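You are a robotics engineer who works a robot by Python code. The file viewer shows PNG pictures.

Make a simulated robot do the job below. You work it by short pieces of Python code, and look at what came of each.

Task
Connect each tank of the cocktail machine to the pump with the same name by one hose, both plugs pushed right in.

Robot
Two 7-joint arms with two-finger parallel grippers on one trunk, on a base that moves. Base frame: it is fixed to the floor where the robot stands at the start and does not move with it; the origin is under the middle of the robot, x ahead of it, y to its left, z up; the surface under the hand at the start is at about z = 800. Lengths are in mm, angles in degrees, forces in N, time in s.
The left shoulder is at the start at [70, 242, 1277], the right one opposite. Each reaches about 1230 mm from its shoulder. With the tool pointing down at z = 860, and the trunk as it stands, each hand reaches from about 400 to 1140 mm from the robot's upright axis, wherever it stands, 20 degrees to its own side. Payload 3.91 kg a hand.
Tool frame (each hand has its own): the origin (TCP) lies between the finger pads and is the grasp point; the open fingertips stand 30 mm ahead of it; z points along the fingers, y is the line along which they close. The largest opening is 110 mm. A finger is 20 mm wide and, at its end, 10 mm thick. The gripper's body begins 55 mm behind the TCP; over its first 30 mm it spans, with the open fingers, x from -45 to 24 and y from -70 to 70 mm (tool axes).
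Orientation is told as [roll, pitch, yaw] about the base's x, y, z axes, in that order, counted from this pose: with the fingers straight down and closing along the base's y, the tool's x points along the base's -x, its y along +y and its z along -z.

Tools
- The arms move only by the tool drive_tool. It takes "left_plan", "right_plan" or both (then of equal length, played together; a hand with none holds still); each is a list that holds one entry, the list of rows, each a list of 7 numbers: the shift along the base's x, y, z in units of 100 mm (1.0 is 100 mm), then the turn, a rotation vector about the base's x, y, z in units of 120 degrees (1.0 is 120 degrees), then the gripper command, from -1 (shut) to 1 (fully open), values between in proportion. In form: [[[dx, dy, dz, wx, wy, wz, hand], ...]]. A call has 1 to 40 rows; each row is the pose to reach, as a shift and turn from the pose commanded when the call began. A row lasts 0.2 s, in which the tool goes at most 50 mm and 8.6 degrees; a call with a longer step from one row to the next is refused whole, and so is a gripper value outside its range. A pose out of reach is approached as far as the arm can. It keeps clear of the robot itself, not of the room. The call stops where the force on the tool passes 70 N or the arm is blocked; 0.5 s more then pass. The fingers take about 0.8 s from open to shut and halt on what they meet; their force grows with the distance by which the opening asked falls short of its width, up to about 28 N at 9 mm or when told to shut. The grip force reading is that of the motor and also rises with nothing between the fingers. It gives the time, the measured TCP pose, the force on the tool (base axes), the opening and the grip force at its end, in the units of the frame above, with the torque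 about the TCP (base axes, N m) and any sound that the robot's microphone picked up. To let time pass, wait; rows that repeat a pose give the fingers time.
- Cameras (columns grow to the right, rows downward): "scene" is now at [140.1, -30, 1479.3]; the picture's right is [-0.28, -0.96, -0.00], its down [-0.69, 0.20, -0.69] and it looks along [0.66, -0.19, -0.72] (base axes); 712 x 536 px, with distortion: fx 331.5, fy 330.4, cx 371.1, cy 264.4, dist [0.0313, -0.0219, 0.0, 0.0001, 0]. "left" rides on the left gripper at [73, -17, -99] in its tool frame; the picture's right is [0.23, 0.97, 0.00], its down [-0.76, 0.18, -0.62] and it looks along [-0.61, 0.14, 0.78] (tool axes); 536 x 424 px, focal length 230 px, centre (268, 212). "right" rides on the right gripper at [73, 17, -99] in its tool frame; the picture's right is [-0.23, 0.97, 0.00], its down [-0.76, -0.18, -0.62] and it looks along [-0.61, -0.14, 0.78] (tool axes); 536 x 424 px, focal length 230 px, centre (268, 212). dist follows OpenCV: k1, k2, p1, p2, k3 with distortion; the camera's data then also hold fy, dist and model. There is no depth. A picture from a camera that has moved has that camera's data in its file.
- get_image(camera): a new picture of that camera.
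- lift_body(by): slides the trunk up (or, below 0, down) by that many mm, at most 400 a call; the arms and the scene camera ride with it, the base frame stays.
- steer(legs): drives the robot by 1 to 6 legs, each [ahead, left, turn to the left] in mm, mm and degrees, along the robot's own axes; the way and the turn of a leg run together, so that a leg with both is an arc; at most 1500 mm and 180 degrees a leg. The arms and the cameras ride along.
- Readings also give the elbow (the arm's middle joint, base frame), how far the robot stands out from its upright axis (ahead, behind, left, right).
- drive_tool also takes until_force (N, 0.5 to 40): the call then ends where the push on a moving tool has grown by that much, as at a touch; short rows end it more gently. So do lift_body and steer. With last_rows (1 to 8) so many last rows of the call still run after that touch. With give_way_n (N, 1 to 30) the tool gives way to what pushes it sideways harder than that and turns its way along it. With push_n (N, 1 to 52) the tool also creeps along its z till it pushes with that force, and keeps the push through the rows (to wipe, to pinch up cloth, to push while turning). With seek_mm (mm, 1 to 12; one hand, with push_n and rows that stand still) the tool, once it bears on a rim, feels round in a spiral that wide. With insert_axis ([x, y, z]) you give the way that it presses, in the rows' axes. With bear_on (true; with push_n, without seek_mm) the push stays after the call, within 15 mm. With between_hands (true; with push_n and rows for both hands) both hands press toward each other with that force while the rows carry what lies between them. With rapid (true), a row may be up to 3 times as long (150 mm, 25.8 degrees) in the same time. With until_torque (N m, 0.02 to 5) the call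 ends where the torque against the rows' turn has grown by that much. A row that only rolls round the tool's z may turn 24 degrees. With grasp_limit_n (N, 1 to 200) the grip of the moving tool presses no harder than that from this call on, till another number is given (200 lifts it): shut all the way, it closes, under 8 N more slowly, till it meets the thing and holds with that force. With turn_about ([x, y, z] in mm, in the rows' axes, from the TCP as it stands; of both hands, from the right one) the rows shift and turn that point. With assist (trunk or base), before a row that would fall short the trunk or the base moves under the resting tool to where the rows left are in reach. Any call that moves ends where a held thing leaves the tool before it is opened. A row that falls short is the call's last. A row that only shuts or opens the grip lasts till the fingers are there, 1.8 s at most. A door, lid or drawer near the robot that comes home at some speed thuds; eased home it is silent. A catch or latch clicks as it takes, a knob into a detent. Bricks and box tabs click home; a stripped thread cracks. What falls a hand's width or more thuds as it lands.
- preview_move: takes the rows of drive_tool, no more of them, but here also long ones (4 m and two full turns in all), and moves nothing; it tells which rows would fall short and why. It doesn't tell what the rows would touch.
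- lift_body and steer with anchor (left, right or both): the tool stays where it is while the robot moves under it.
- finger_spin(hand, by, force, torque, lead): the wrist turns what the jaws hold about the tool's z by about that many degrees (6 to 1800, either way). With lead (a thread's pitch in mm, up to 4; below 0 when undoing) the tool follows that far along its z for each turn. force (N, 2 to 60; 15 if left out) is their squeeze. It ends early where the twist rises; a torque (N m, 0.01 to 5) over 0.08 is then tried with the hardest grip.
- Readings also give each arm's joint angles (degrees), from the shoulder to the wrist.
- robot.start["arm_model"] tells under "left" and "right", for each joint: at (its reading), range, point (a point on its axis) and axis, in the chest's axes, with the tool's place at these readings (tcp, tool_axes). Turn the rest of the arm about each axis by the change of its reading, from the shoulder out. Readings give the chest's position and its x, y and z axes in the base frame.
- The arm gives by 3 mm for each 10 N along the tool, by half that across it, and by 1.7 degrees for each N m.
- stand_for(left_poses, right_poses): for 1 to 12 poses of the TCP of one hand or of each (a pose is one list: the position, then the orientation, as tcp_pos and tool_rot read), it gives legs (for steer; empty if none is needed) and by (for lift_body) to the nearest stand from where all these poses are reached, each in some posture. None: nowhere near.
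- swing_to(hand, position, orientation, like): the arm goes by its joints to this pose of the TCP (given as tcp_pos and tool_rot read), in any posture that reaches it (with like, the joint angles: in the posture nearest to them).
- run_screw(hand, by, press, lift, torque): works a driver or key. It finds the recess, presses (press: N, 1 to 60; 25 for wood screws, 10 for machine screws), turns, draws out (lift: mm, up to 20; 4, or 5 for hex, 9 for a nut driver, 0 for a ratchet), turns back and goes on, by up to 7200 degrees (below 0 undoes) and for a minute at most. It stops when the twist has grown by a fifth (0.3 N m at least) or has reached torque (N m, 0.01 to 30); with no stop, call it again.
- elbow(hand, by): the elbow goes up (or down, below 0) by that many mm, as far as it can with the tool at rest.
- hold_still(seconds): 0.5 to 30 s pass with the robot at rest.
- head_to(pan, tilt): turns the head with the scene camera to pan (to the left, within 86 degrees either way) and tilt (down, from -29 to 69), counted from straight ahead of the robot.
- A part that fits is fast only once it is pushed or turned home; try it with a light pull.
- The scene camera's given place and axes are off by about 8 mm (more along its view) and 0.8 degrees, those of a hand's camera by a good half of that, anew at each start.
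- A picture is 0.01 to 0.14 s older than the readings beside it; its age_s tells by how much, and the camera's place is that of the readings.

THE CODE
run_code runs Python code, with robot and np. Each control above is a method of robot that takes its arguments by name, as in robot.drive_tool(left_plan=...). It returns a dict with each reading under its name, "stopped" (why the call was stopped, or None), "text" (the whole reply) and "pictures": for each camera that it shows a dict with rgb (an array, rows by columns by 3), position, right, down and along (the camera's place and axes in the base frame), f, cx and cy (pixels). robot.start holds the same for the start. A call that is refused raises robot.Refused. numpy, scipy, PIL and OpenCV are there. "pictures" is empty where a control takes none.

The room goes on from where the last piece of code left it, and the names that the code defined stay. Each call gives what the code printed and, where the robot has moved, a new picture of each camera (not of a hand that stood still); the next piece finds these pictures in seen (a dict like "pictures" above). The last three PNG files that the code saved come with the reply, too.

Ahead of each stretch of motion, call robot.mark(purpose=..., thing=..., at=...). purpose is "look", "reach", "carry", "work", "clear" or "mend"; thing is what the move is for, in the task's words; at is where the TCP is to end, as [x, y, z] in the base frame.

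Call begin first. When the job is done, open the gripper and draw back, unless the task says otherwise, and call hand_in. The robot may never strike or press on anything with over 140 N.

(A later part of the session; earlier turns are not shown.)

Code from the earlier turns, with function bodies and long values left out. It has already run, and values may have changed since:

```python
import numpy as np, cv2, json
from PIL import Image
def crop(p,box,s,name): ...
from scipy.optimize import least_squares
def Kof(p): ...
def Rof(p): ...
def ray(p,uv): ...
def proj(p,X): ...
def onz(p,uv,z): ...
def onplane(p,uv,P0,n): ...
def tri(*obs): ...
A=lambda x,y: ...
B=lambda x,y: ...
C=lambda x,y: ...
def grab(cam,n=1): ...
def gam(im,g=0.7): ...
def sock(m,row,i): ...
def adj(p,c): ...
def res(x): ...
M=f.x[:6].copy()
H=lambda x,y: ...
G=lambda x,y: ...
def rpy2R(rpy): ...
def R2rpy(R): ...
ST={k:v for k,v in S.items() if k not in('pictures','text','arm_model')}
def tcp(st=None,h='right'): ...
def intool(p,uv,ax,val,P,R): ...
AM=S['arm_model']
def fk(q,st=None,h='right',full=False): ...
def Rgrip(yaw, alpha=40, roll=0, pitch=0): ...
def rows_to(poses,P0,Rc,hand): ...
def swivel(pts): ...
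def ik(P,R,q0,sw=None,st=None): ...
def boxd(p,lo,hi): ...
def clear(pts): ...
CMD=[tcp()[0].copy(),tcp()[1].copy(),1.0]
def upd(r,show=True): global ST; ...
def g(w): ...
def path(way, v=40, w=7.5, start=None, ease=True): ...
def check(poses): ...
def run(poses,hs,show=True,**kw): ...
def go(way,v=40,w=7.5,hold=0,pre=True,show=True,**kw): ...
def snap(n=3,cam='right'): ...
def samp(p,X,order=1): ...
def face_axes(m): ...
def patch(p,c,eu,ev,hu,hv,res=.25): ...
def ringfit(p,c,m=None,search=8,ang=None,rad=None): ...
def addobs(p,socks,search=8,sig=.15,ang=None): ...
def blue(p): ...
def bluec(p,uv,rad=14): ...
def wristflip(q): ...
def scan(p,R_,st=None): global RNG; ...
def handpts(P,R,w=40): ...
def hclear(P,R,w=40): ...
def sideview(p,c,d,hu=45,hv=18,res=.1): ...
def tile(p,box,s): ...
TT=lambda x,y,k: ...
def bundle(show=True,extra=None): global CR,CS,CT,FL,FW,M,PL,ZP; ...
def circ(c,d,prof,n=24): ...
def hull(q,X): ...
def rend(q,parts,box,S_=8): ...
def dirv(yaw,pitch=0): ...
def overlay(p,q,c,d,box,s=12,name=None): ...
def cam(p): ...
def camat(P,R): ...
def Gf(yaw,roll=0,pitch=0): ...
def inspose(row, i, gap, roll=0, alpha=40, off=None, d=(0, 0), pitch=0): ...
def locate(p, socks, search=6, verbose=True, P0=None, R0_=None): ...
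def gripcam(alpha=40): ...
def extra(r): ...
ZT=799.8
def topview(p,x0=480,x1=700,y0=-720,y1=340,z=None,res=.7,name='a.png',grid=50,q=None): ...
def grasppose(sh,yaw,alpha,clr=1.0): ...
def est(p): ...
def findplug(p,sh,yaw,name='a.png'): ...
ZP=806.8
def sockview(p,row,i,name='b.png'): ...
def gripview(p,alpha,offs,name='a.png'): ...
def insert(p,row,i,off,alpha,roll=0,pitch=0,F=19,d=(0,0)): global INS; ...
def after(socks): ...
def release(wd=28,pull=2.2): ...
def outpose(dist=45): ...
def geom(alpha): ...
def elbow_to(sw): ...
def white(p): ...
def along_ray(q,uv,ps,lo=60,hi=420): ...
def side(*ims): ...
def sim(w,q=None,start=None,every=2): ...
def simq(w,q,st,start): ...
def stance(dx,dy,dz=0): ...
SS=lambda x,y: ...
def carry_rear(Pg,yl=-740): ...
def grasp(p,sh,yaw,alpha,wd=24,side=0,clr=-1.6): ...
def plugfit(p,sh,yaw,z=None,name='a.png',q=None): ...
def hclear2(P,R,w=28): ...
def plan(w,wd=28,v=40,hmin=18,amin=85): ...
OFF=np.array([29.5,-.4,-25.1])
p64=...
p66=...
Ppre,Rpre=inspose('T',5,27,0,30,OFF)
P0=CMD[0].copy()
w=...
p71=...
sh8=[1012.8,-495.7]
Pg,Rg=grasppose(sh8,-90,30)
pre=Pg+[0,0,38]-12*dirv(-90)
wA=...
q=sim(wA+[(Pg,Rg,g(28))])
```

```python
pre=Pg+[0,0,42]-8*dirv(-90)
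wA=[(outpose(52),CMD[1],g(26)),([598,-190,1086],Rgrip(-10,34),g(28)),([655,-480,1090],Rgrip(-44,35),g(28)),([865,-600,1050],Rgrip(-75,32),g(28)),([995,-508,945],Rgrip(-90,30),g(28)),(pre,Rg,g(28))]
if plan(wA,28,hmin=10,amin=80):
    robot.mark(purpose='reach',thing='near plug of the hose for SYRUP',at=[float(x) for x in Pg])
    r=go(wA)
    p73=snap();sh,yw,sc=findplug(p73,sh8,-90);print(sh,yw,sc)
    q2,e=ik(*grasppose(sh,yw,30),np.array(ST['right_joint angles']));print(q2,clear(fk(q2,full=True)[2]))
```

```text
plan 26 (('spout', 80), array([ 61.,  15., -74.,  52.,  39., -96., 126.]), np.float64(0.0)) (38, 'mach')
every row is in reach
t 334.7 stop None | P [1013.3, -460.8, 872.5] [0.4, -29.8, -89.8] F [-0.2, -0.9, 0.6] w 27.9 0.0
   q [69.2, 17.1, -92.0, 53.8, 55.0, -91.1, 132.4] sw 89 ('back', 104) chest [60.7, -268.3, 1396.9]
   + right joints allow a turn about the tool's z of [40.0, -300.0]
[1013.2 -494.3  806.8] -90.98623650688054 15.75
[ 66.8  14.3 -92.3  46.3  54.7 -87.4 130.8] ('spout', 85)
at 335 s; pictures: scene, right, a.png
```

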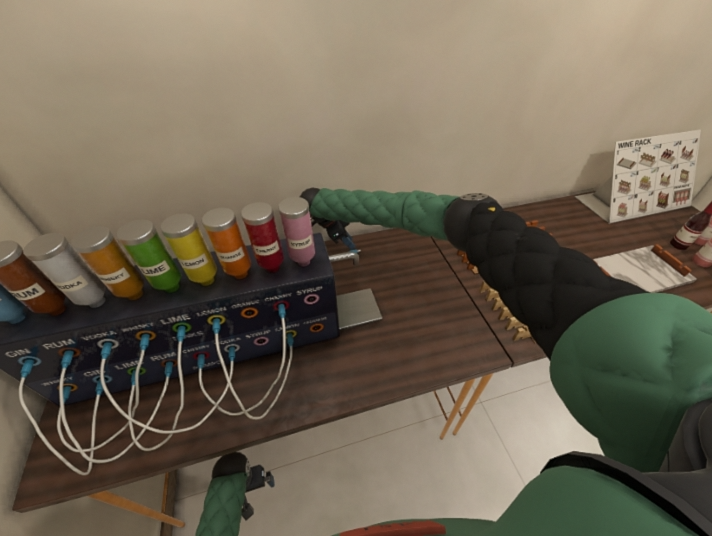

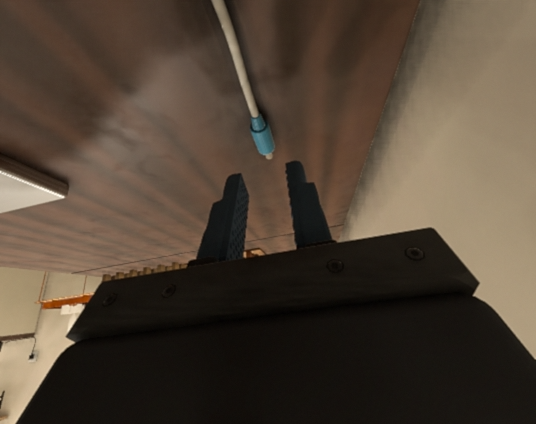

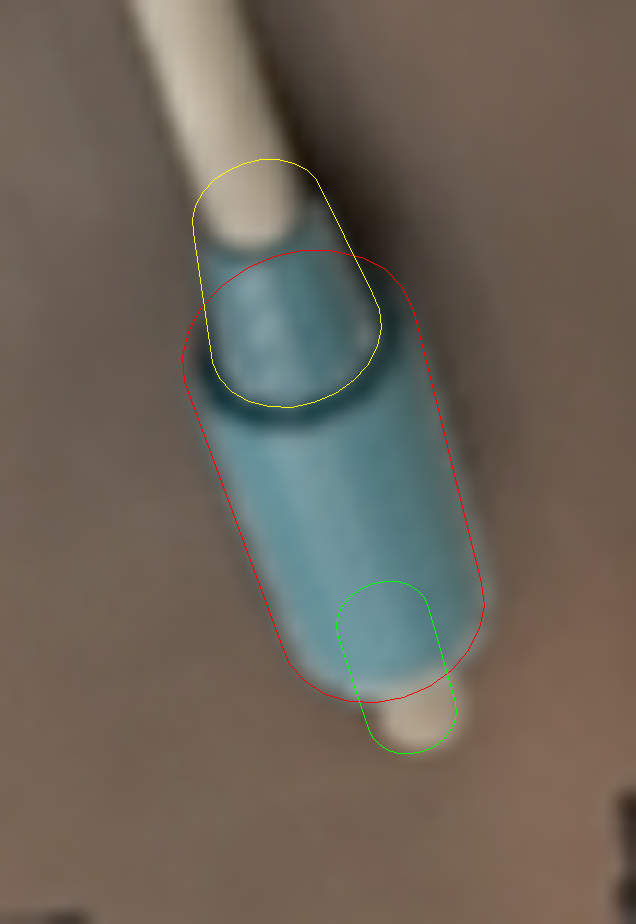

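```python
r=grasp(p73,sh,yw,30,28)
p74=snap();gripview(p74,30,[[29.5,-.4,-25.1,0]])
```

```text
pose err [-0.5 -0.4 -0.1]
touch [1015.1, -464.9, 831.2] [0.4, -0.1, -0.1] aim [1013.7 -465.4  828.5]
t 338.3 stop None | P [1013.8, -465.9, 831.7] [0.1, -29.8, -90.8] F [0.4, 0.0, -0.4] w 12.3 28.0
   q [66.7, 15.0, -91.4, 48.2, 53.7, -88.4, 131.3] sw 88 ('spout', 86) chest [60.6, -268.3, 1396.9]
   + right joints allow a turn about the tool's z of [40.0, -300.0]
at 338 s; pictures: scene, right, a.png
```

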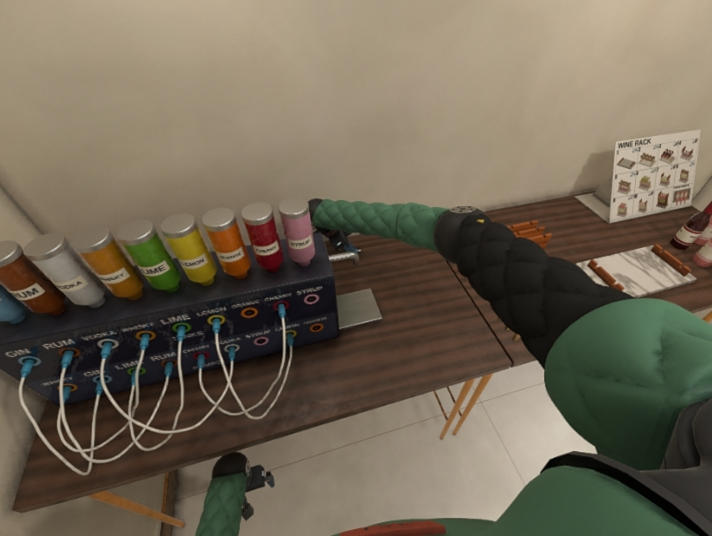

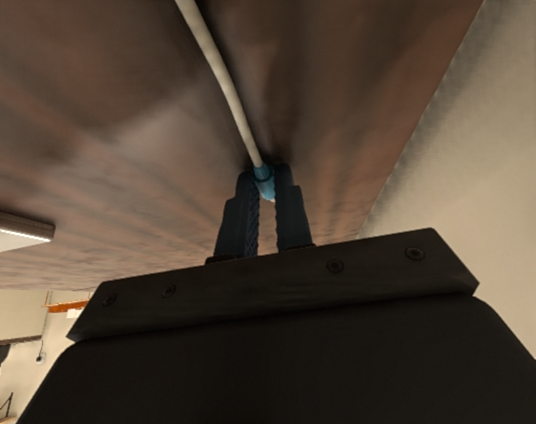

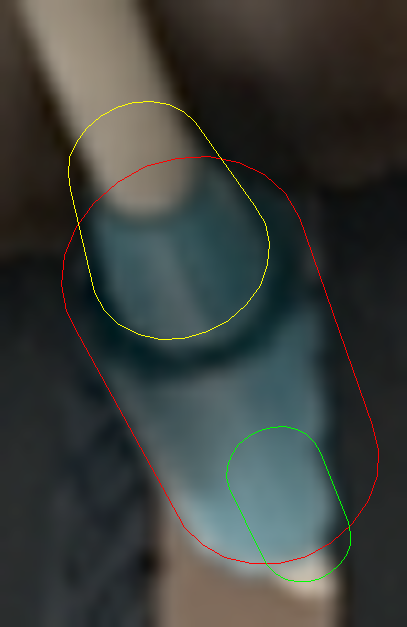

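```python
P0=CMD[0].copy();Ppre,Rpre=inspose('P',6,27,0,30,np.array([31,-.4,-25.1]))
wB=[(P0+[-3,-10,70],Rgrip(-90,30),-1),([985,-630,1040],Rgrip(-80,30),-1),([925,-740,1185],Rgrip(-55,30),-1),([830,-690,1245],Rgrip(8,30),-1),([775,-590,1240],Rgrip(66,30),-1),([755,-520,1175],Rgrip(76,30),-1)]
if plan(wB,14,amin=80):
    robot.mark(purpose='carry',thing='hose for SYRUP to the SYRUP pump',at=[float(x) for x in Ppre])
    r=go(wB,v=36)
    p75=snap();ps=snap(3,'scene')
    crop(p75,(330,80,450,240),6,'a.png');crop(ps,(170,290,330,440),6,'b.png')
```

```text
plan 32 (('back', 96), array([ 81.,  64., -86., 116.,  99., -61., -29.]), np.float64(0.0)) (49, 'back')
every row is in reach
t 346.1 stop None | P [753.9, -520.0, 1176.6] [0.3, -30.1, 76.0] F [-0.7, 0.4, -1.8] w 12.3 27.9
   q [82.6, 64.1, -86.7, 116.2, 99.0, -61.2, -27.7] sw 89 ('tanks', 300) chest [59.2, -271.7, 1394.6]
   + right joints allow a turn about the tool's z of [200.0, -140.0]
at 347 s; pictures: scene, right, a.png, b.png
```

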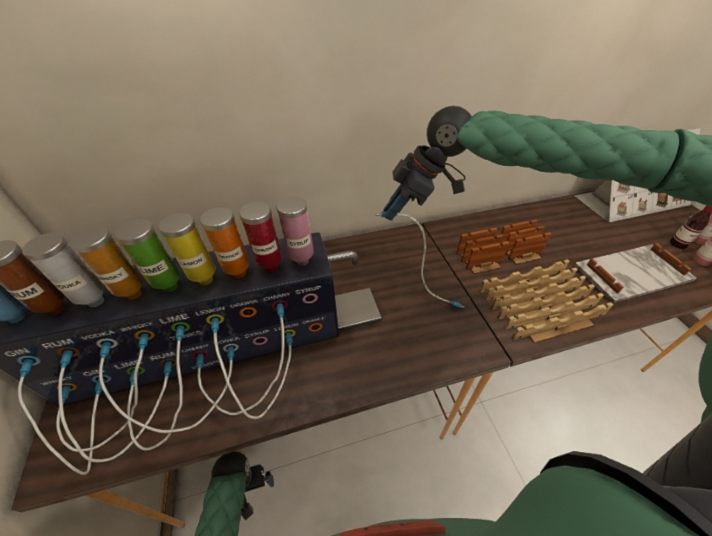

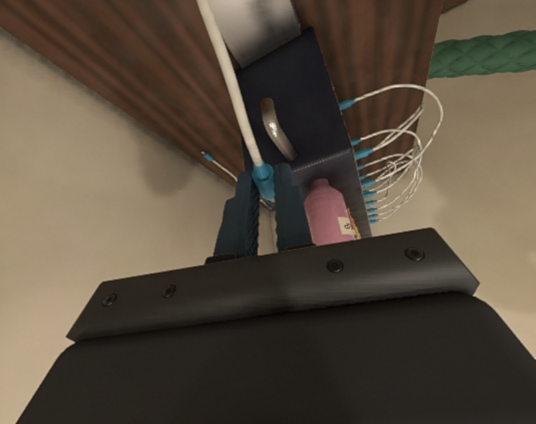

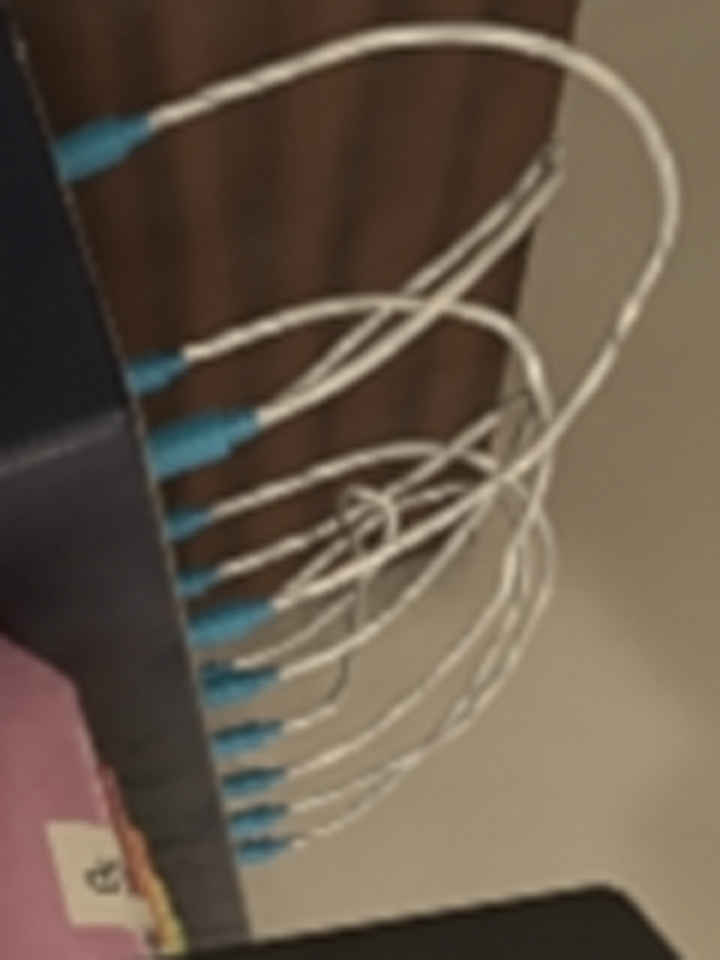

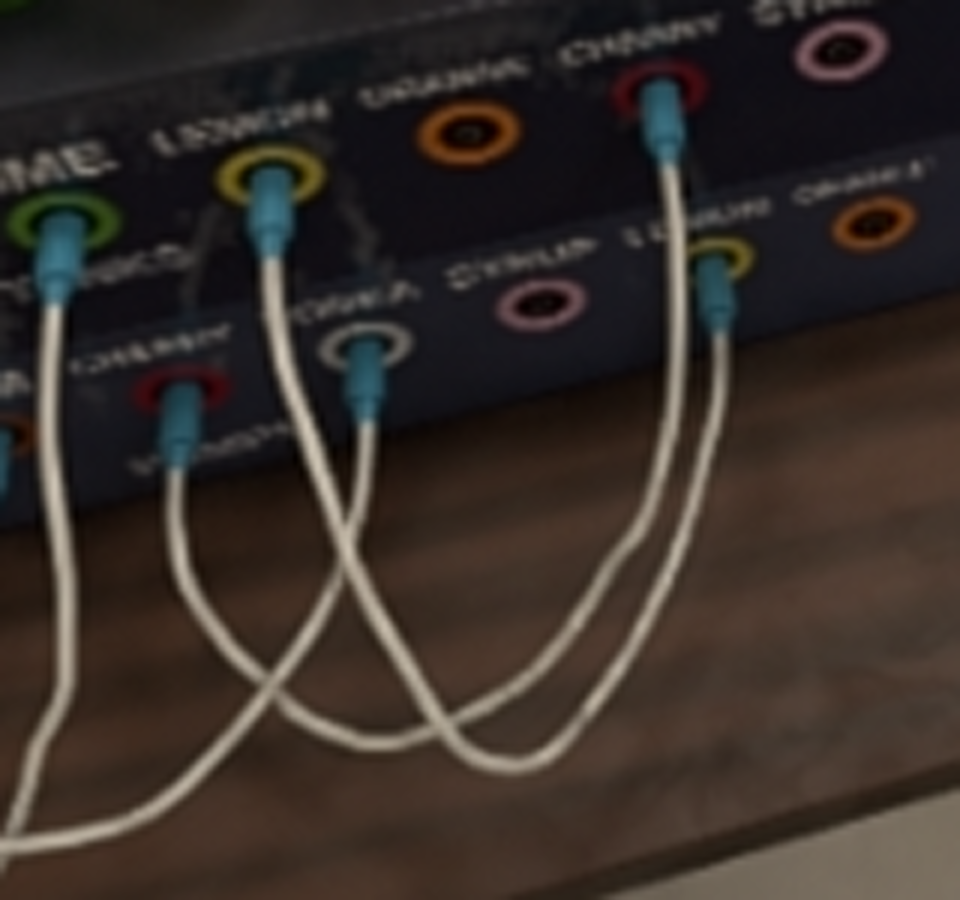

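```python
from scipy.interpolate import BSpline
from scipy.spatial import cKDTree
def fit_arch(a,b,views,n=8):
    A=a+[-37,0,0];B=b+[-37,0,0];k=3;t=np.r_[[0]*k,np.linspace(0,1,n-k+1),[1]*k];u=np.linspace(0,1,300)
    s=np.linspace(0,1,n)[1:-1];C0=A+(B-A)*((1-np.cos(np.pi*s))/2)[:,None]+np.outer(np.sin(np.pi*s),[-160,0,-15])
    def cv(x): return BSpline(t,np.vstack([A,x.reshape(-1,3),B]),k)(u)
    def res(x):
        X=cv(x);o=[]
        for q,uv in views: o+=list(cKDTree(proj(q,X)).query(uv)[0])
        L=np.linalg.norm(np.diff(X,axis=0),axis=1);c=x.reshape(-1,3)
        return np.r_[o,(L.sum()-420)*.05,np.diff(np.vstack([A,c,B]),2,axis=0).ravel()*.01,(c[0]-A)[1:]*.1,(c[-1]-B)[1:]*.1]
    f=least_squares(res,C0.ravel(),diff_step=1e-3);X=cv(f.x);print('cost',f.cost,'L',np.linalg.norm(np.diff(X,axis=0),axis=1).sum());return X
qh=camat(*est(p75));qs=cam(ps)
H=lambda l:np.array(l)/6+[330,80]-.42;Sx=lambda l:np.array(l)/6+[170,290]-.42
print(proj(qh,sock(M,'T',5)+[-37,0,0]),H([(272,603)]),proj(qs,sock(M,'T',5)+[-37,0,0]),Sx([(272,258)]))
ds=proj(qs,sock(M,'T',5)+[-37,0,0])-Sx([(272,258)]);dh=proj(qh,sock(M,'T',5)+[-37,0,0])-H([(272,603)])
XL=fit_arch(sock(M,'T',5),sock(M,'P',7),[(qh,dh+H([(350,573),(440,528),(520,470),(590,385),(645,290),(675,200),(650,120),(580,60),(460,33),(350,48),(230,95)])),(qs,ds+Sx([(283,350),(345,545),(430,705),(510,768),(580,720),(660,590),(715,410)]))])
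XC=fit_arch(sock(M,'T',7),sock(M,'P',4),[(qh,dh+H([(330,388),(430,320),(510,240),(560,165),(500,205),(420,285),(330,372)])),(qs,ds+Sx([(680,280),(670,430),(635,540),(540,670),(450,722),(380,744),(280,700),(195,600)]))])
print(XL[::25].round(0));print(XC[::25].round(0))
HB={'fing':([-10,-17,-55],[10,17,30]),'body':([-45,-52,-105],[24,52,-55]),'cam':([58,-8,-130],[103,42,-87]),'arm':([24,0,-140],[70,35,-100])}
def archclear(P,R,Xs):
    out={}
    for nm,X in Xs.items():
        L=(X-P)@R;d={k:boxd(L,*v).min() for k,v in HB.items()};k=min(d,key=d.get);out[nm]=(k,int(d[k]))
    return out
for gp in (27,13,0): print(gp,archclear(*inspose('P',6,gp,0,30,np.array([31,-.4,-25.1])),{'L':XL,'C':XC}))
for rl in (-10,10,20):
  for gp in (27,0): print(rl,gp,archclear(*inspose('P',6,gp,rl,30,np.array([31,-.4,-25.1])),{'L':XL,'C':XC}))
```

```text
[[376.2 179.8]] [[374.9 180.1]] [[214.  333.1]] [[214.9 332.6]]
cost 2.4559870934856076 L 415.22100423654
cost 2.512828678638572 L 411.67939840017965
[[ 652.  -92.  993.]
 [ 585. -100.  985.]
 [ 544. -112.  964.]
 [ 517. -121.  939.]
 [ 500. -129.  914.]
 [ 495. -137.  892.]
 [ 501. -147.  874.]
 [ 514. -159.  861.]
 [ 530. -172.  855.]
 [ 548. -186.  855.]
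 [ 574. -203.  861.]
 [ 609. -220.  869.]]
[[ 653. -232.  993.]
 [ 618. -228.  980.]
 [ 586. -218.  955.]
 [ 560. -204.  931.]
 [ 541. -187.  912.]
 [ 529. -165.  896.]
 [ 523. -141.  884.]
 [ 521. -121.  876.]
 [ 521. -107.  871.]
 [ 525.  -93.  870.]
 [ 540.  -69.  873.]
 [ 577.  -39.  876.]]
27 {'L': ('cam', 0), 'C': ('body', 0)}
13 {'L': ('cam', 0), 'C': ('body', 3)}
0 {'L': ('cam', 0), 'C': ('body', 7)}
-10 27 {'L': ('body', 0), 'C': ('body', 12)}
-10 0 {'L': ('body', 0), 'C': ('body', 22)}
10 27 {'L': ('cam', 7), 'C': ('body', 0)}
10 0 {'L': ('cam', 10), 'C': ('body', 0)}
20 27 {'L': ('cam', 18), 'C': ('body', 0)}
20 0 {'L': ('cam', 20), 'C': ('body', 0)}
at 347 s; pictures: none, as the robot has not moved
```

```python
off8=np.array([31,-.4,-25.1])
Ppre,Rpre=inspose('T',8,27,0,30,off8)
w=[([700,-452,1108],Rgrip(74,30),-1),([634,-385,1052],Rgrip(52,30),-1),([612,-330,1026],Rgrip(20,30),-1),(Ppre,Rpre,-1)]
sim(w)
if plan(w,14,v=24):
    robot.mark(purpose='carry',thing='hose for SYRUP to the SYRUP tank',at=[float(x) for x in Ppre])
    r=go(w,v=24,w=6)
    p76=snap();locate(p76,['T6','T7','T5','P8','P7','P6'])
    Image.fromarray(side(gripview(p76,30,[[29.5,-.4,-25.1,0],[31,-.4,-25.1,0]],None),sockview(p76,'T',8,None))).save('a.png')
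```

```text
0 [ 744. -505. 1160.] [ 81.  64. -88. 117.  97. -59. -26.] 0.0 sw 90 ('tanks', 282) ('spout', 111)
2 [ 705. -458. 1113.] [ 78.  61. -90. 122.  87. -55. -16.] 0.0 sw 91 ('tanks', 224) ('spout', 64)
4 [ 657. -411. 1071.] [ 73.  59. -91. 129.  67. -54.  13.] 0.0 sw 90 ('tanks', 191) ('mach', 42)
6 [ 628. -374. 1046.] [ 67.  54. -90. 133.  49. -61.  38.] 0.0 sw 87 ('tanks', 188) ('mach', 33)
8 [ 616. -349. 1033.] [ 63.  49. -88. 135.  39. -72.  57.] 0.0 sw 83 ('tanks', 193) ('mach', 42)
10 [ 612. -327. 1025.] [ 60.  44. -87. 134.  33. -83.  73.] 0.0 sw 78 ('tanks', 197) ('mach', 47)
12 [ 627. -306. 1019.] [ 58.  38. -85. 131.  31. -93.  85.] 0.0 sw 75 ('tanks', 185) ('mach', 36)
13 [ 632. -302. 1019.] [ 58.  37. -85. 130.  31. -95.  88.] 0.0 sw 74 ('tanks', 180) ('mach', 32)
plan 18 (('tanks', 180), array([ 59.,  37., -85., 130.,  31., -94.,  88.]), np.float64(0.0)) (32, 'mach')
every row is in reach
t 351.8 stop None | P [631.0, -304.0, 1019.0] [0.5, -29.8, 0.4] F [-1.4, -0.5, -0.3] w 12.3 28.1
   q [59.9, 36.7, -86.9, 130.5, 31.5, -93.8, 89.5] sw 76 ('tanks', 182) chest [60.3, -269.4, 1396.7]
   + right joints allow a turn about the tool's z of [150.0, -310.0]
   T6 [456.2 172.3] [-2.2  1.5] 141
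   T7 [362.6 190.9] [-1.6  1.6] 55
   T5 [552.1 148.2] [-5.8 -2.5] 25
   P8 [261.1 102.8] [-1.2  2.2] 172
   P7 [328.5  85.3] [-1.8  2.4] 121
   P6 [401.7  65.9] [-2.3  2.2] 95
  corr [-1.26  1.2  -1.01  0.04 -0.01  0.03] res [ 0.02 -0.02 -0.07 -0.05 -0.05  0.1   0.06 -0.08  0.06  0.05] Pc-Pp [-3.57 -0.02  0.02]
at 352 s; pictures: scene, right, a.png
```

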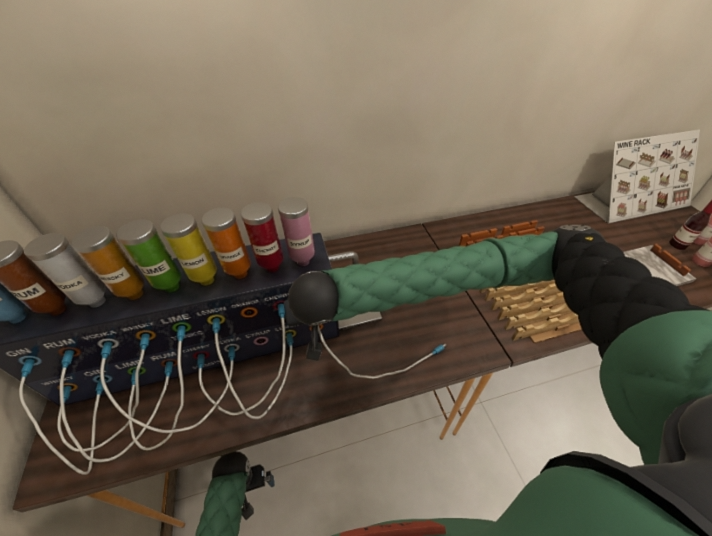

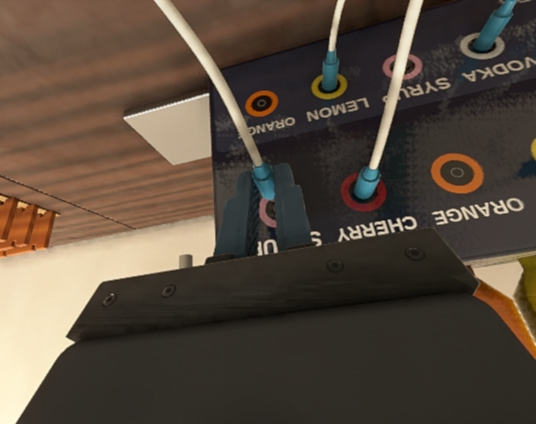

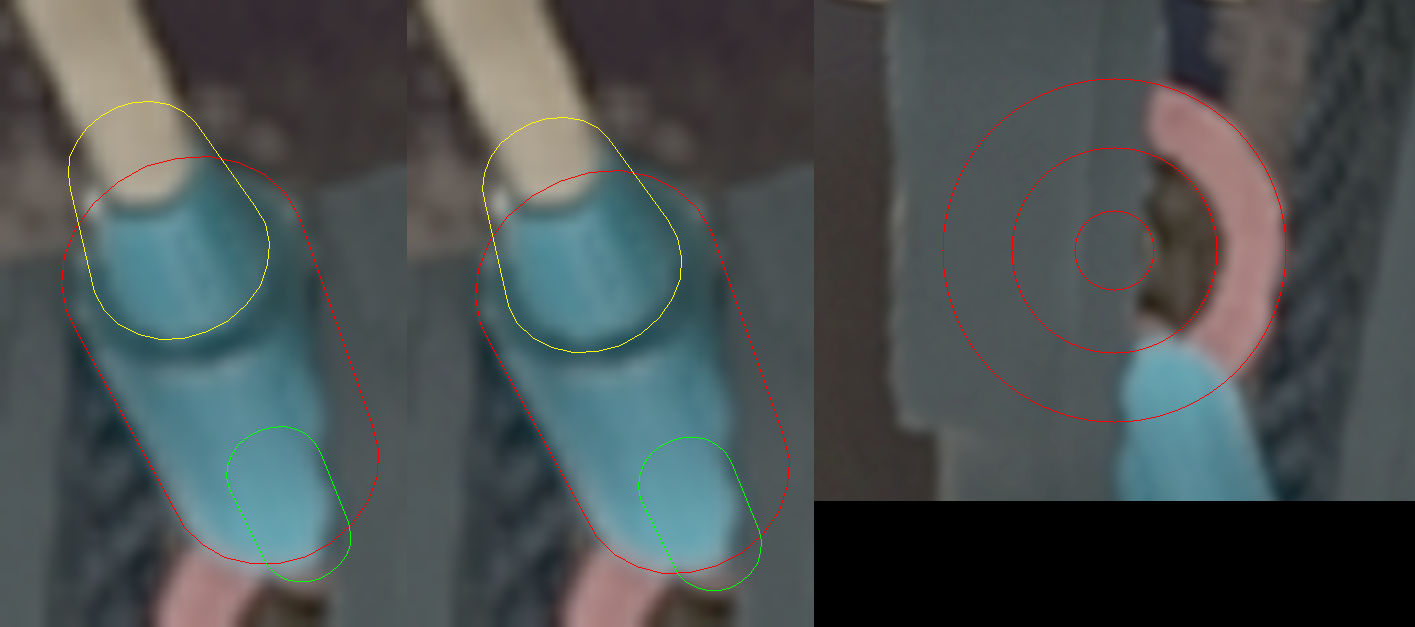

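```python
r=insert(p76,'T',8,[31,-.4,-25.2],30)
p77,o=after(['T6','T7','P8','P7','P6'])
ps=snap(3,'scene');qs=cam(ps)
topview(ps,480,720,-720,-420,res=.4,name='a.png')
```

```text
gap 31.3 lateral [-0.   1.1  0.7] turn [-0.4 -0.1 -0.3]
t 355.3 stop stopped in row 14 (right hand): the force on the tool changed by as much as was asked; the commanded pose now lies on the row's line, as far along as the tool got | P [664.2, -301.2, 1019.7] [-0.6, -29.4, 0.5] F [-5.1, -0.6, 0.5] w 12.3 28.0
   q [61.0, 35.9, -86.0, 126.7, 33.6, -92.8, 87.3] sw 76 ('tanks', 151) chest [58.2, -269.1, 1398.1]
   + right joints allow a turn about the tool's z of [150.0, -310.0]
   + heard snap
   + stopped in row 14 (right hand) the force on the tool changed by as much as was asked; the commanded pose now lies on the row's line, as far along as the tool got
socket in grip frame [ 29.9  -0.7 -25.3] planned [ 31.   -0.4 -25.2] heard snap fingers front 24.9
at 355 s; pictures: scene, right, a.png
```

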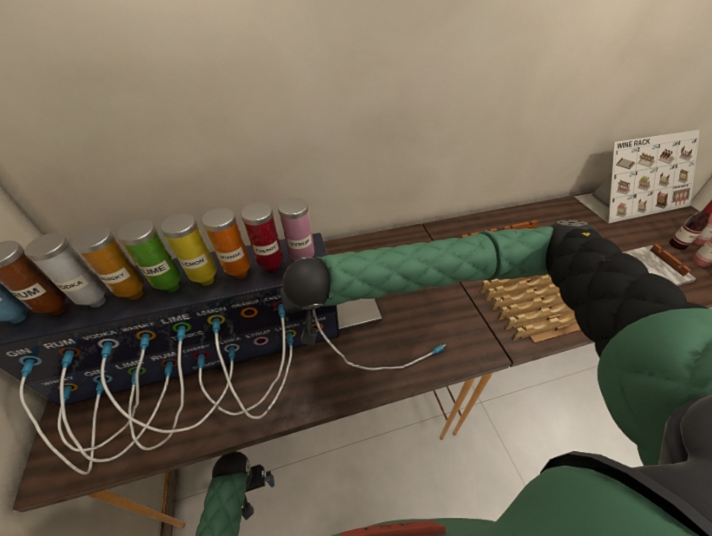

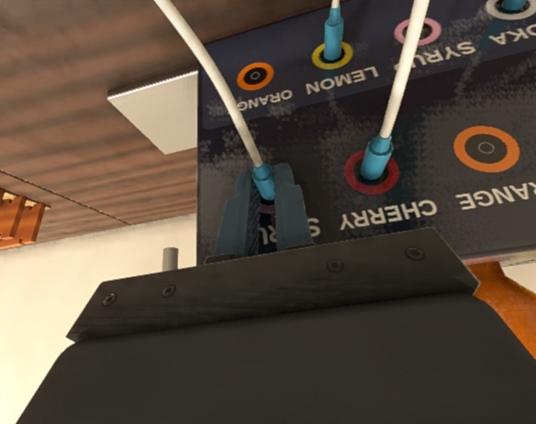

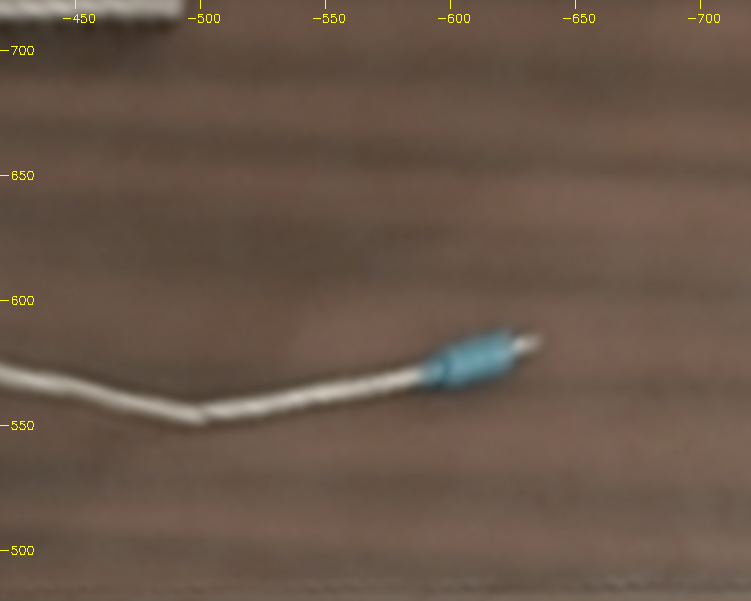

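```python
robot.mark(purpose='work',thing='light pull on the SYRUP tank plug',at=[float(x) for x in CMD[0]])
r=release(26,pull=2.8)
shg,ywg,_=plugfit(ps,[580,-624],-75,name=None);print(shg,ywg)
Pg,Rg=grasppose(shg,ywg,30);pre=Pg+[0,0,40]-12*dirv(ywg)
w=[(outpose(52),CMD[1],g(26)),([612,-420,1055],Rgrip(-24,34),g(28)),([585,-560,965],Rgrip(-60,31),g(28)),(pre,Rg,g(28))]
sim(w)
if plan(w,28,hmin=10):
    robot.mark(purpose='reach',thing='free plug of the SYRUP hose',at=[float(x) for x in Pg])
    r=go(w,v=36)
    p78=snap();sh,yw,sc=findplug(p78,shg,ywg);print(sh,yw,sc)
```

```text
pull [2.34, -2.26, 3.31] []
open 26.4 [0.0, 0.3, 0.4] []
[ 579.5 -622.6  806.8] -74.03966166250986
0 [ 650. -301. 1047.] [ 62.  37. -85. 129.  35. -95.  88.] 0.0 sw 76 ('tanks', 162) ('mach', 14)
2 [ 625. -331. 1063.] [  61.   38.  -84.  134.   33. -102.   96.] 0.0 sw 75 ('tanks', 189) ('mach', 35)
4 [ 612. -419. 1055.] [  58.   47.  -82.  137.   30. -106.  106.] 0.0 sw 77 ('tanks', 206) ('mach', 73)
6 [ 601. -486. 1032.] [  54.   52.  -80.  137.   32. -107.  115.] 0.0 sw 79 ('tanks', 216) ('mach', 111)
8 [ 590. -543.  989.] [  49.   57.  -79.  134.   32. -107.  125.] 0.0 sw 81 ('mach', 214) ('mach', 139)
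10 [ 578. -573.  931.] [  44.   57.  -78.  129.   33. -106.  135.] 0.0 sw 82 ('mach', 201) ('table', 102)
12 [ 568. -583.  871.] [  40.   56.  -79.  124.   32. -104.  142.] 0.0 sw 83 ('mach', 199) ('table', 42)
plan 13 (('tanks', 162), array([  40.,   56.,  -79.,  124.,   32., -104.,  142.]), np.float64(0.0)) (34, 'mach')
every row is in reach
t 360.1 stop None | P [567.5, -583.0, 868.7] [0.3, -30.2, -74.0] F [0.6, 0.2, 0.6] w 27.5 0.2
   q [38.9, 55.6, -78.1, 124.6, 30.6, -104.9, 142.5] sw 81 ('mach', 198) chest [58.0, -270.0, 1397.5]
   + right joints allow a turn about the tool's z of [110.0, -340.0]
[ 580.5 -622.8  806.8] -75.03170854229526 28.39
at 360 s; pictures: scene, right, a.png
```

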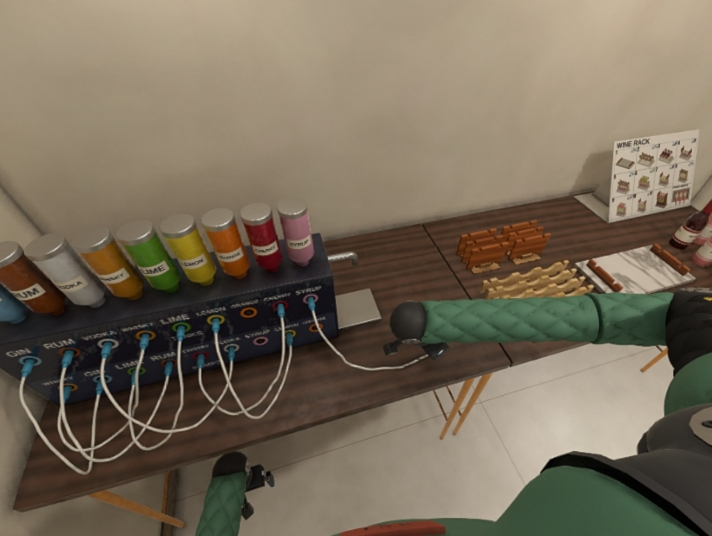

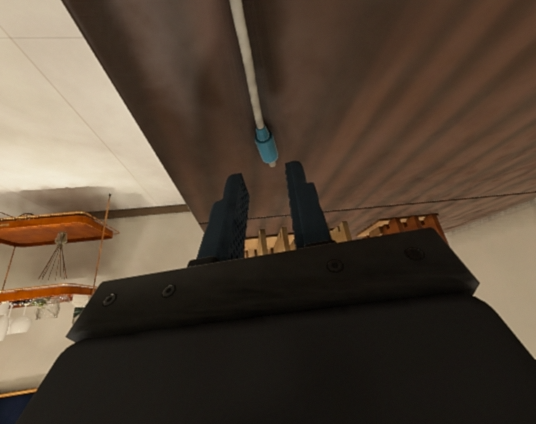

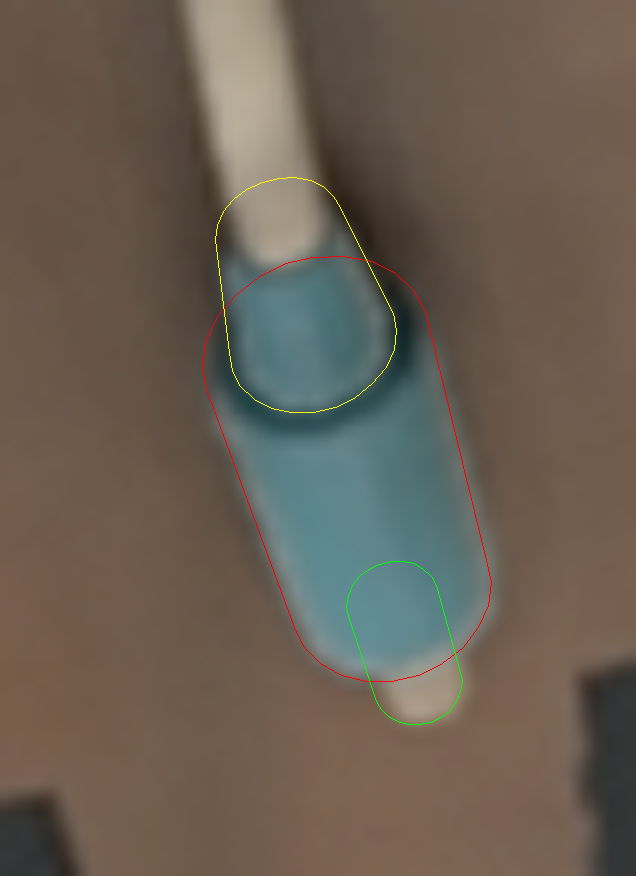

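```python
r=grasp(p78,sh,yw,30,28)
p79=snap();gripview(p79,30,[[29.5,-.4,-25.1,0]])
```

```text
pose err [-1.4  0.9 -2. ]
touch [576.1, -596.2, 831.0] [-0.9, -2.3, 2.4] aim [ 573.  -594.9  828.5]
t 363.5 stop None | P [576.0, -596.6, 831.4] [0.1, -30.0, -74.9] F [-0.5, 0.2, 0.2] w 12.8 27.9
   q [37.7, 55.3, -79.0, 120.4, 29.3, -101.0, 142.3] sw 83 ('rack', 194) chest [58.0, -270.1, 1398.0]
   + right joints allow a turn about the tool's z of [110.0, -340.0]
at 364 s; pictures: scene, right, a.png
```

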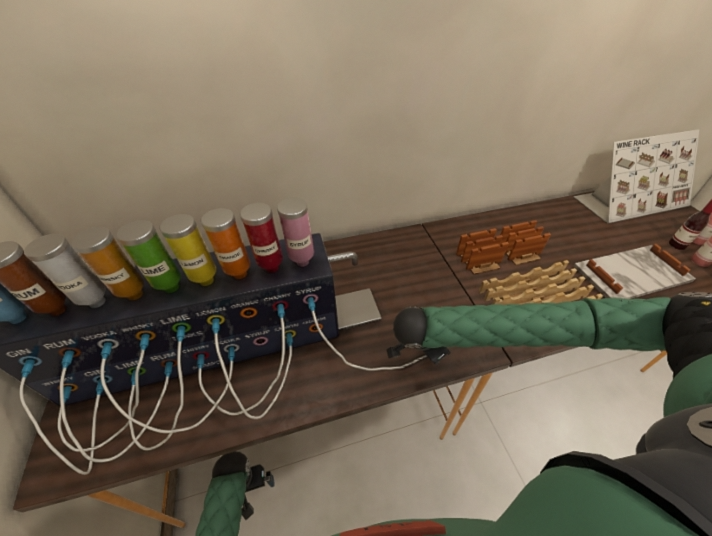

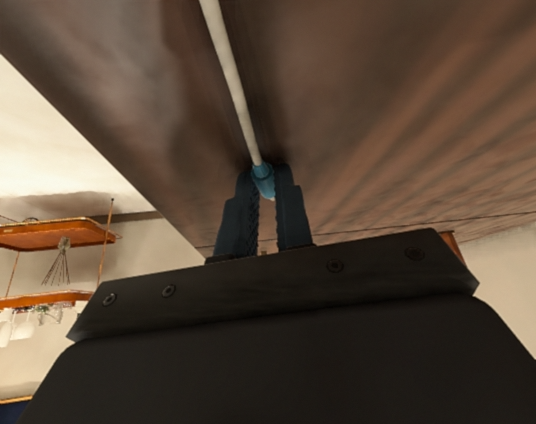

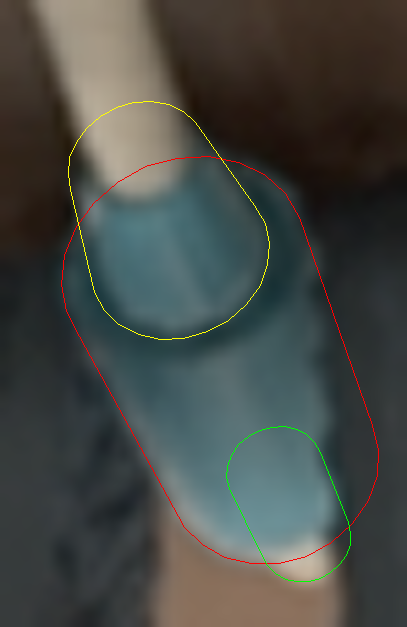

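```python
Ppre,Rpre=inspose('P',6,22,0,30,OFF);P0=CMD[0].copy();print(Ppre)
w=[(P0+[0,14,55],Rgrip(-72,30),-1),([596,-490,1000],Rgrip(-42,32),-1),([598,-380,1064],Rgrip(-18,33),-1),([604,-250,1068],Rgrip(-4,31),-1),([622,-172,1048],Rgrip(0,30),-1),([632,-162,1000],Rgrip(0.4,30),-1)]
if plan(w,14,v=32,hmin=20):
    robot.mark(purpose='carry',thing='free plug of the SYRUP hose to the SYRUP pump',at=[float(x) for x in Ppre])
    r=go(w,v=32)
    p80=snap();print(locate(p80,['T5','T7','T4','P5','P6','P7','P8'])[0],CMD[0])
```

```text
[ 637.8 -161.8  898.6]
plan 20 (('mach', 153), array([ 60.,  20., -89., 120.,  30., -98.,  94.]), np.float64(0.0)) (32, 'mach')
every row is in reach
t 368.6 stop None | P [631.5, -162.5, 999.0] [0.1, -29.8, 0.6] F [-0.7, -1.1, -0.6] w 12.8 28.0
   q [59.6, 20.2, -88.9, 120.4, 30.1, -98.9, 93.7] sw 70 ('mach', 156) chest [58.4, -268.3, 1397.5]
   + right joints allow a turn about the tool's z of [140.0, -320.0]
   T5 [369.7 211.5] [-0.3 -0.2] 141
   T7 [201.4 242. ] [ 1.6 -0.1] 33
   T4 [468.5 193.6] [-0.8 -0.3] 87
   P5 [333.9  97.7] [-0.2  0.8] 117
   P6 [263.9 115.2] [0.5 0.7] 163
   P7 [199.4 131.4] [1.2 0.7] 116
   P8 [140.3 146. ] [2.6 0.5] 86
  corr [-1.76 -0.16  1.04 -0.1   0.01 -0.07] res [-0.04 -0.19 -0.04  0.06  0.15 -0.02  0.08  0.05  0.14 -0.06 -0.34  0.21] Pc-Pp [-3.83 -0.66  0.36]
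[ 627.8 -163.  1000.2] [ 632. -162. 1000.]
at 369 s; pictures: scene, right
```

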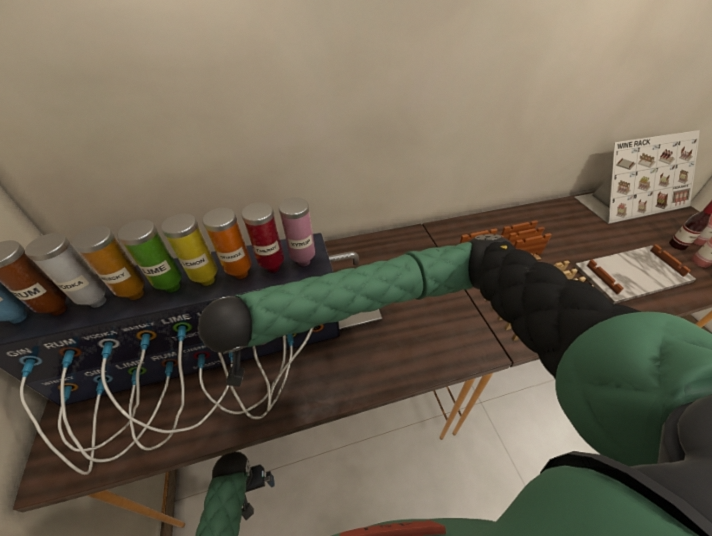

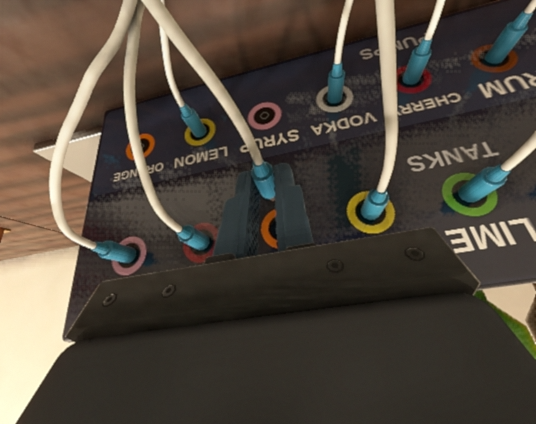

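```python
Pq=Ppre+[2,.8,0]
r=go([([637,-161.3,960],Rpre,-1),(Pq,Rpre,-1)],v=16)
p81=snap();locate(p81,['P5','P7','P8','P4'])
Image.fromarray(side(gripview(p81,30,[[29.5,-.4,-25.1,0]],None),sockview(p81,'P',6,None))).save('a.png')
```

```text
t 370.7 stop None | P [637.5, -160.4, 897.9] [0.1, -29.8, 0.6] F [0.1, -0.6, -0.4] w 12.8 27.5
   q [54.8, 20.2, -93.3, 113.2, 23.4, -91.1, 93.6] sw 70 ('mach', 133) chest [59.6, -267.7, 1397.1]
   + right joints allow a turn about the tool's z of [140.0, -320.0]
   P5 [362.1 186.1] [ 0.1 -0. ] 121
   P7 [195.  218.9] [1.2 0. ] 99
   P8 [122.8 232.9] [ 1.6 -0.1] 143
   P4 [459.9 166.8] [-0.3 -0.1] 68
  corr [-1.21 -0.51  0.6   0.01 -0.   -0.01] res [ 0.04 -0.08 -0.09 -0.05  0.04  0.06 -0.    0.07] Pc-Pp [-2.82 -0.75  1.25]
at 371 s; pictures: scene, right, a.png
```

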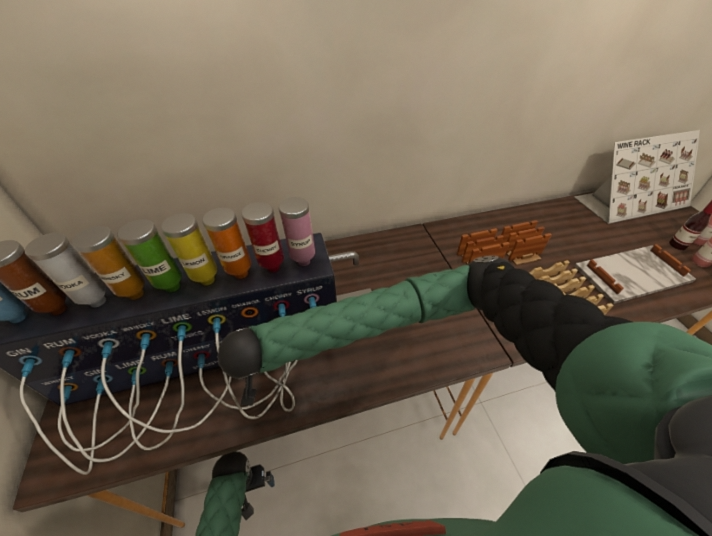

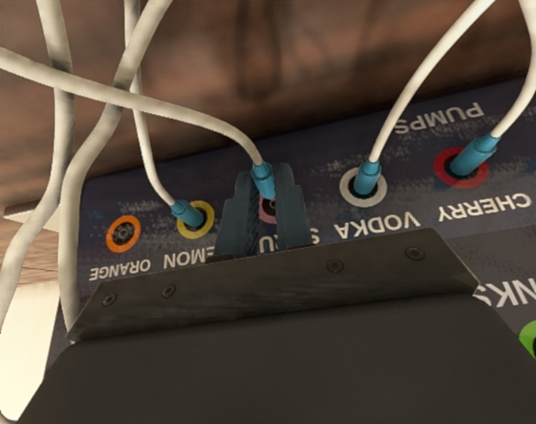

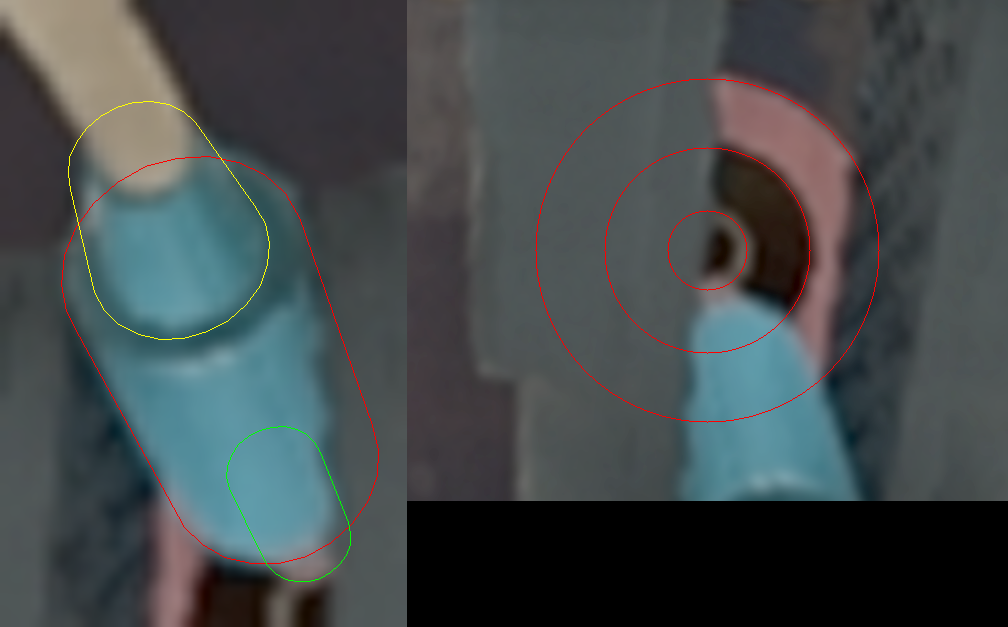

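```python
r=insert(p81,'P',6,[29.6,-.4,-25.2],30)
p82,o=after(['P5','P7','P8','P4'])
```

```text
gap 24.8 lateral [ 0.  -0.6 -0.5] turn [-0.1 -0.2 -0.2]
t 374.2 stop stopped in row 13 (right hand): the force on the tool changed by as much as was asked; the commanded pose now lies on the row's line, as far along as the tool got | P [665.1, -160.8, 898.8] [-0.2, -29.5, 0.3] F [-3.8, -2.4, 0.2] w 12.8 27.9
   q [55.4, 20.0, -92.3, 110.4, 24.7, -89.6, 91.9] sw 71 ('mach', 116) chest [58.9, -267.6, 1399.7]
   + right joints allow a turn about the tool's z of [140.0, -310.0]
   + heard snap
   + stopped in row 13 (right hand) the force on the tool changed by as much as was asked; the commanded pose now lies on the row's line, as far along as the tool got
socket in grip frame [ 28.4  -0.6 -25.7] planned [ 29.6  -0.4 -25.2] heard snap fingers front 24.9
at 374 s; pictures: scene, right
```

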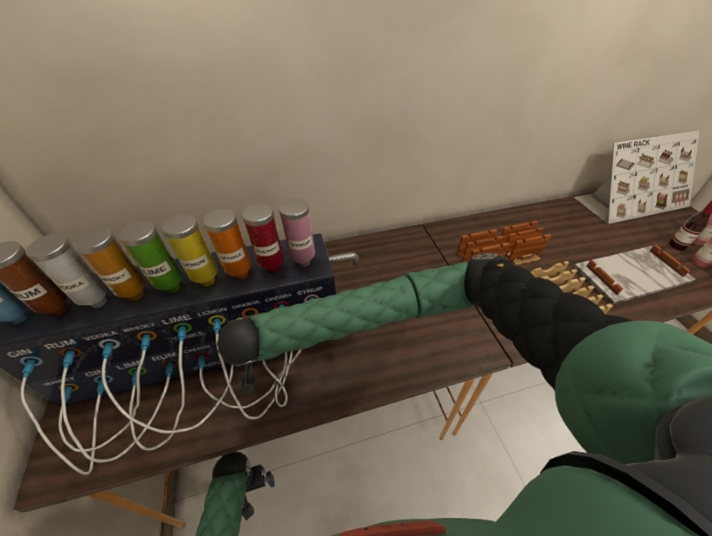

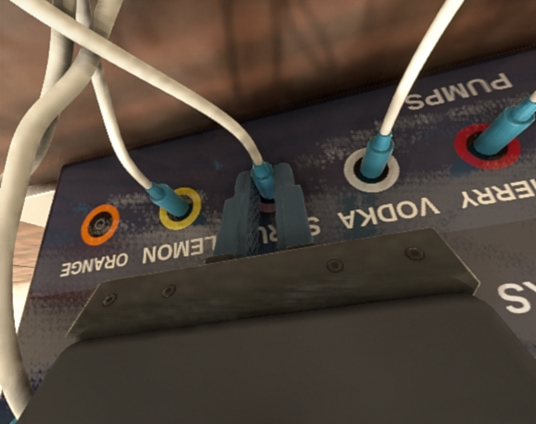

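```python
robot.mark(purpose='work',thing='light pull on the SYRUP pump plug',at=[float(x) for x in CMD[0]])
r=release(24,pull=2.8)
ims=[]
for p in (p66,p75):
    q=camat(*est(p))|{'rgb':p['rgb']}
    print(onz(q,bluec(p,(207,155),8),ZP),q['position'])
    ims.append(topview(p,980,1140,-260,60,res=.4,name=None,q=q,grid=20))
Image.fromarray(np.vstack(ims)).save('a.png')
for p in (p64,p73,p74):
    q=camat(*est(p))|{'rgb':p['rgb']};print(q['position'])
q=camat(*est(p74))|{'rgb':p74['rgb']}
topview(p74,1040,1160,-620,-380,z=ZT,res=.3,name='b.png',q=q,grid=20)
print(AM['right']['point'],AM['right']['tcp'])
```

```text
pull [2.75, -0.19, 0.9] []
open 23.8 [0.4, 0.0, -0.4] []
[1057.4 -177.6  806.8] [ 708.9 -630.  1226. ]
[1059.  -175.1  806.8] [ 706.8 -630.9 1227.5]
[ 990.1 -389.5  919.2]
[1030.2 -342.2  924.4]
[1033.8 -348.8  883.3]
[[65.1, -151.0, 1.6], [65.1, -237.6, 1.9], [57.7, -399.4, 11.6], [75.7, -777.8, 45.9], [229.1, -744.9, 93.8], [525.3, -603.7, 180.5], [525.7, -604.1, 125.5]] [526.5, -605.0, -9.5]
at 376 s; pictures: scene, right, a.png, b.png
```

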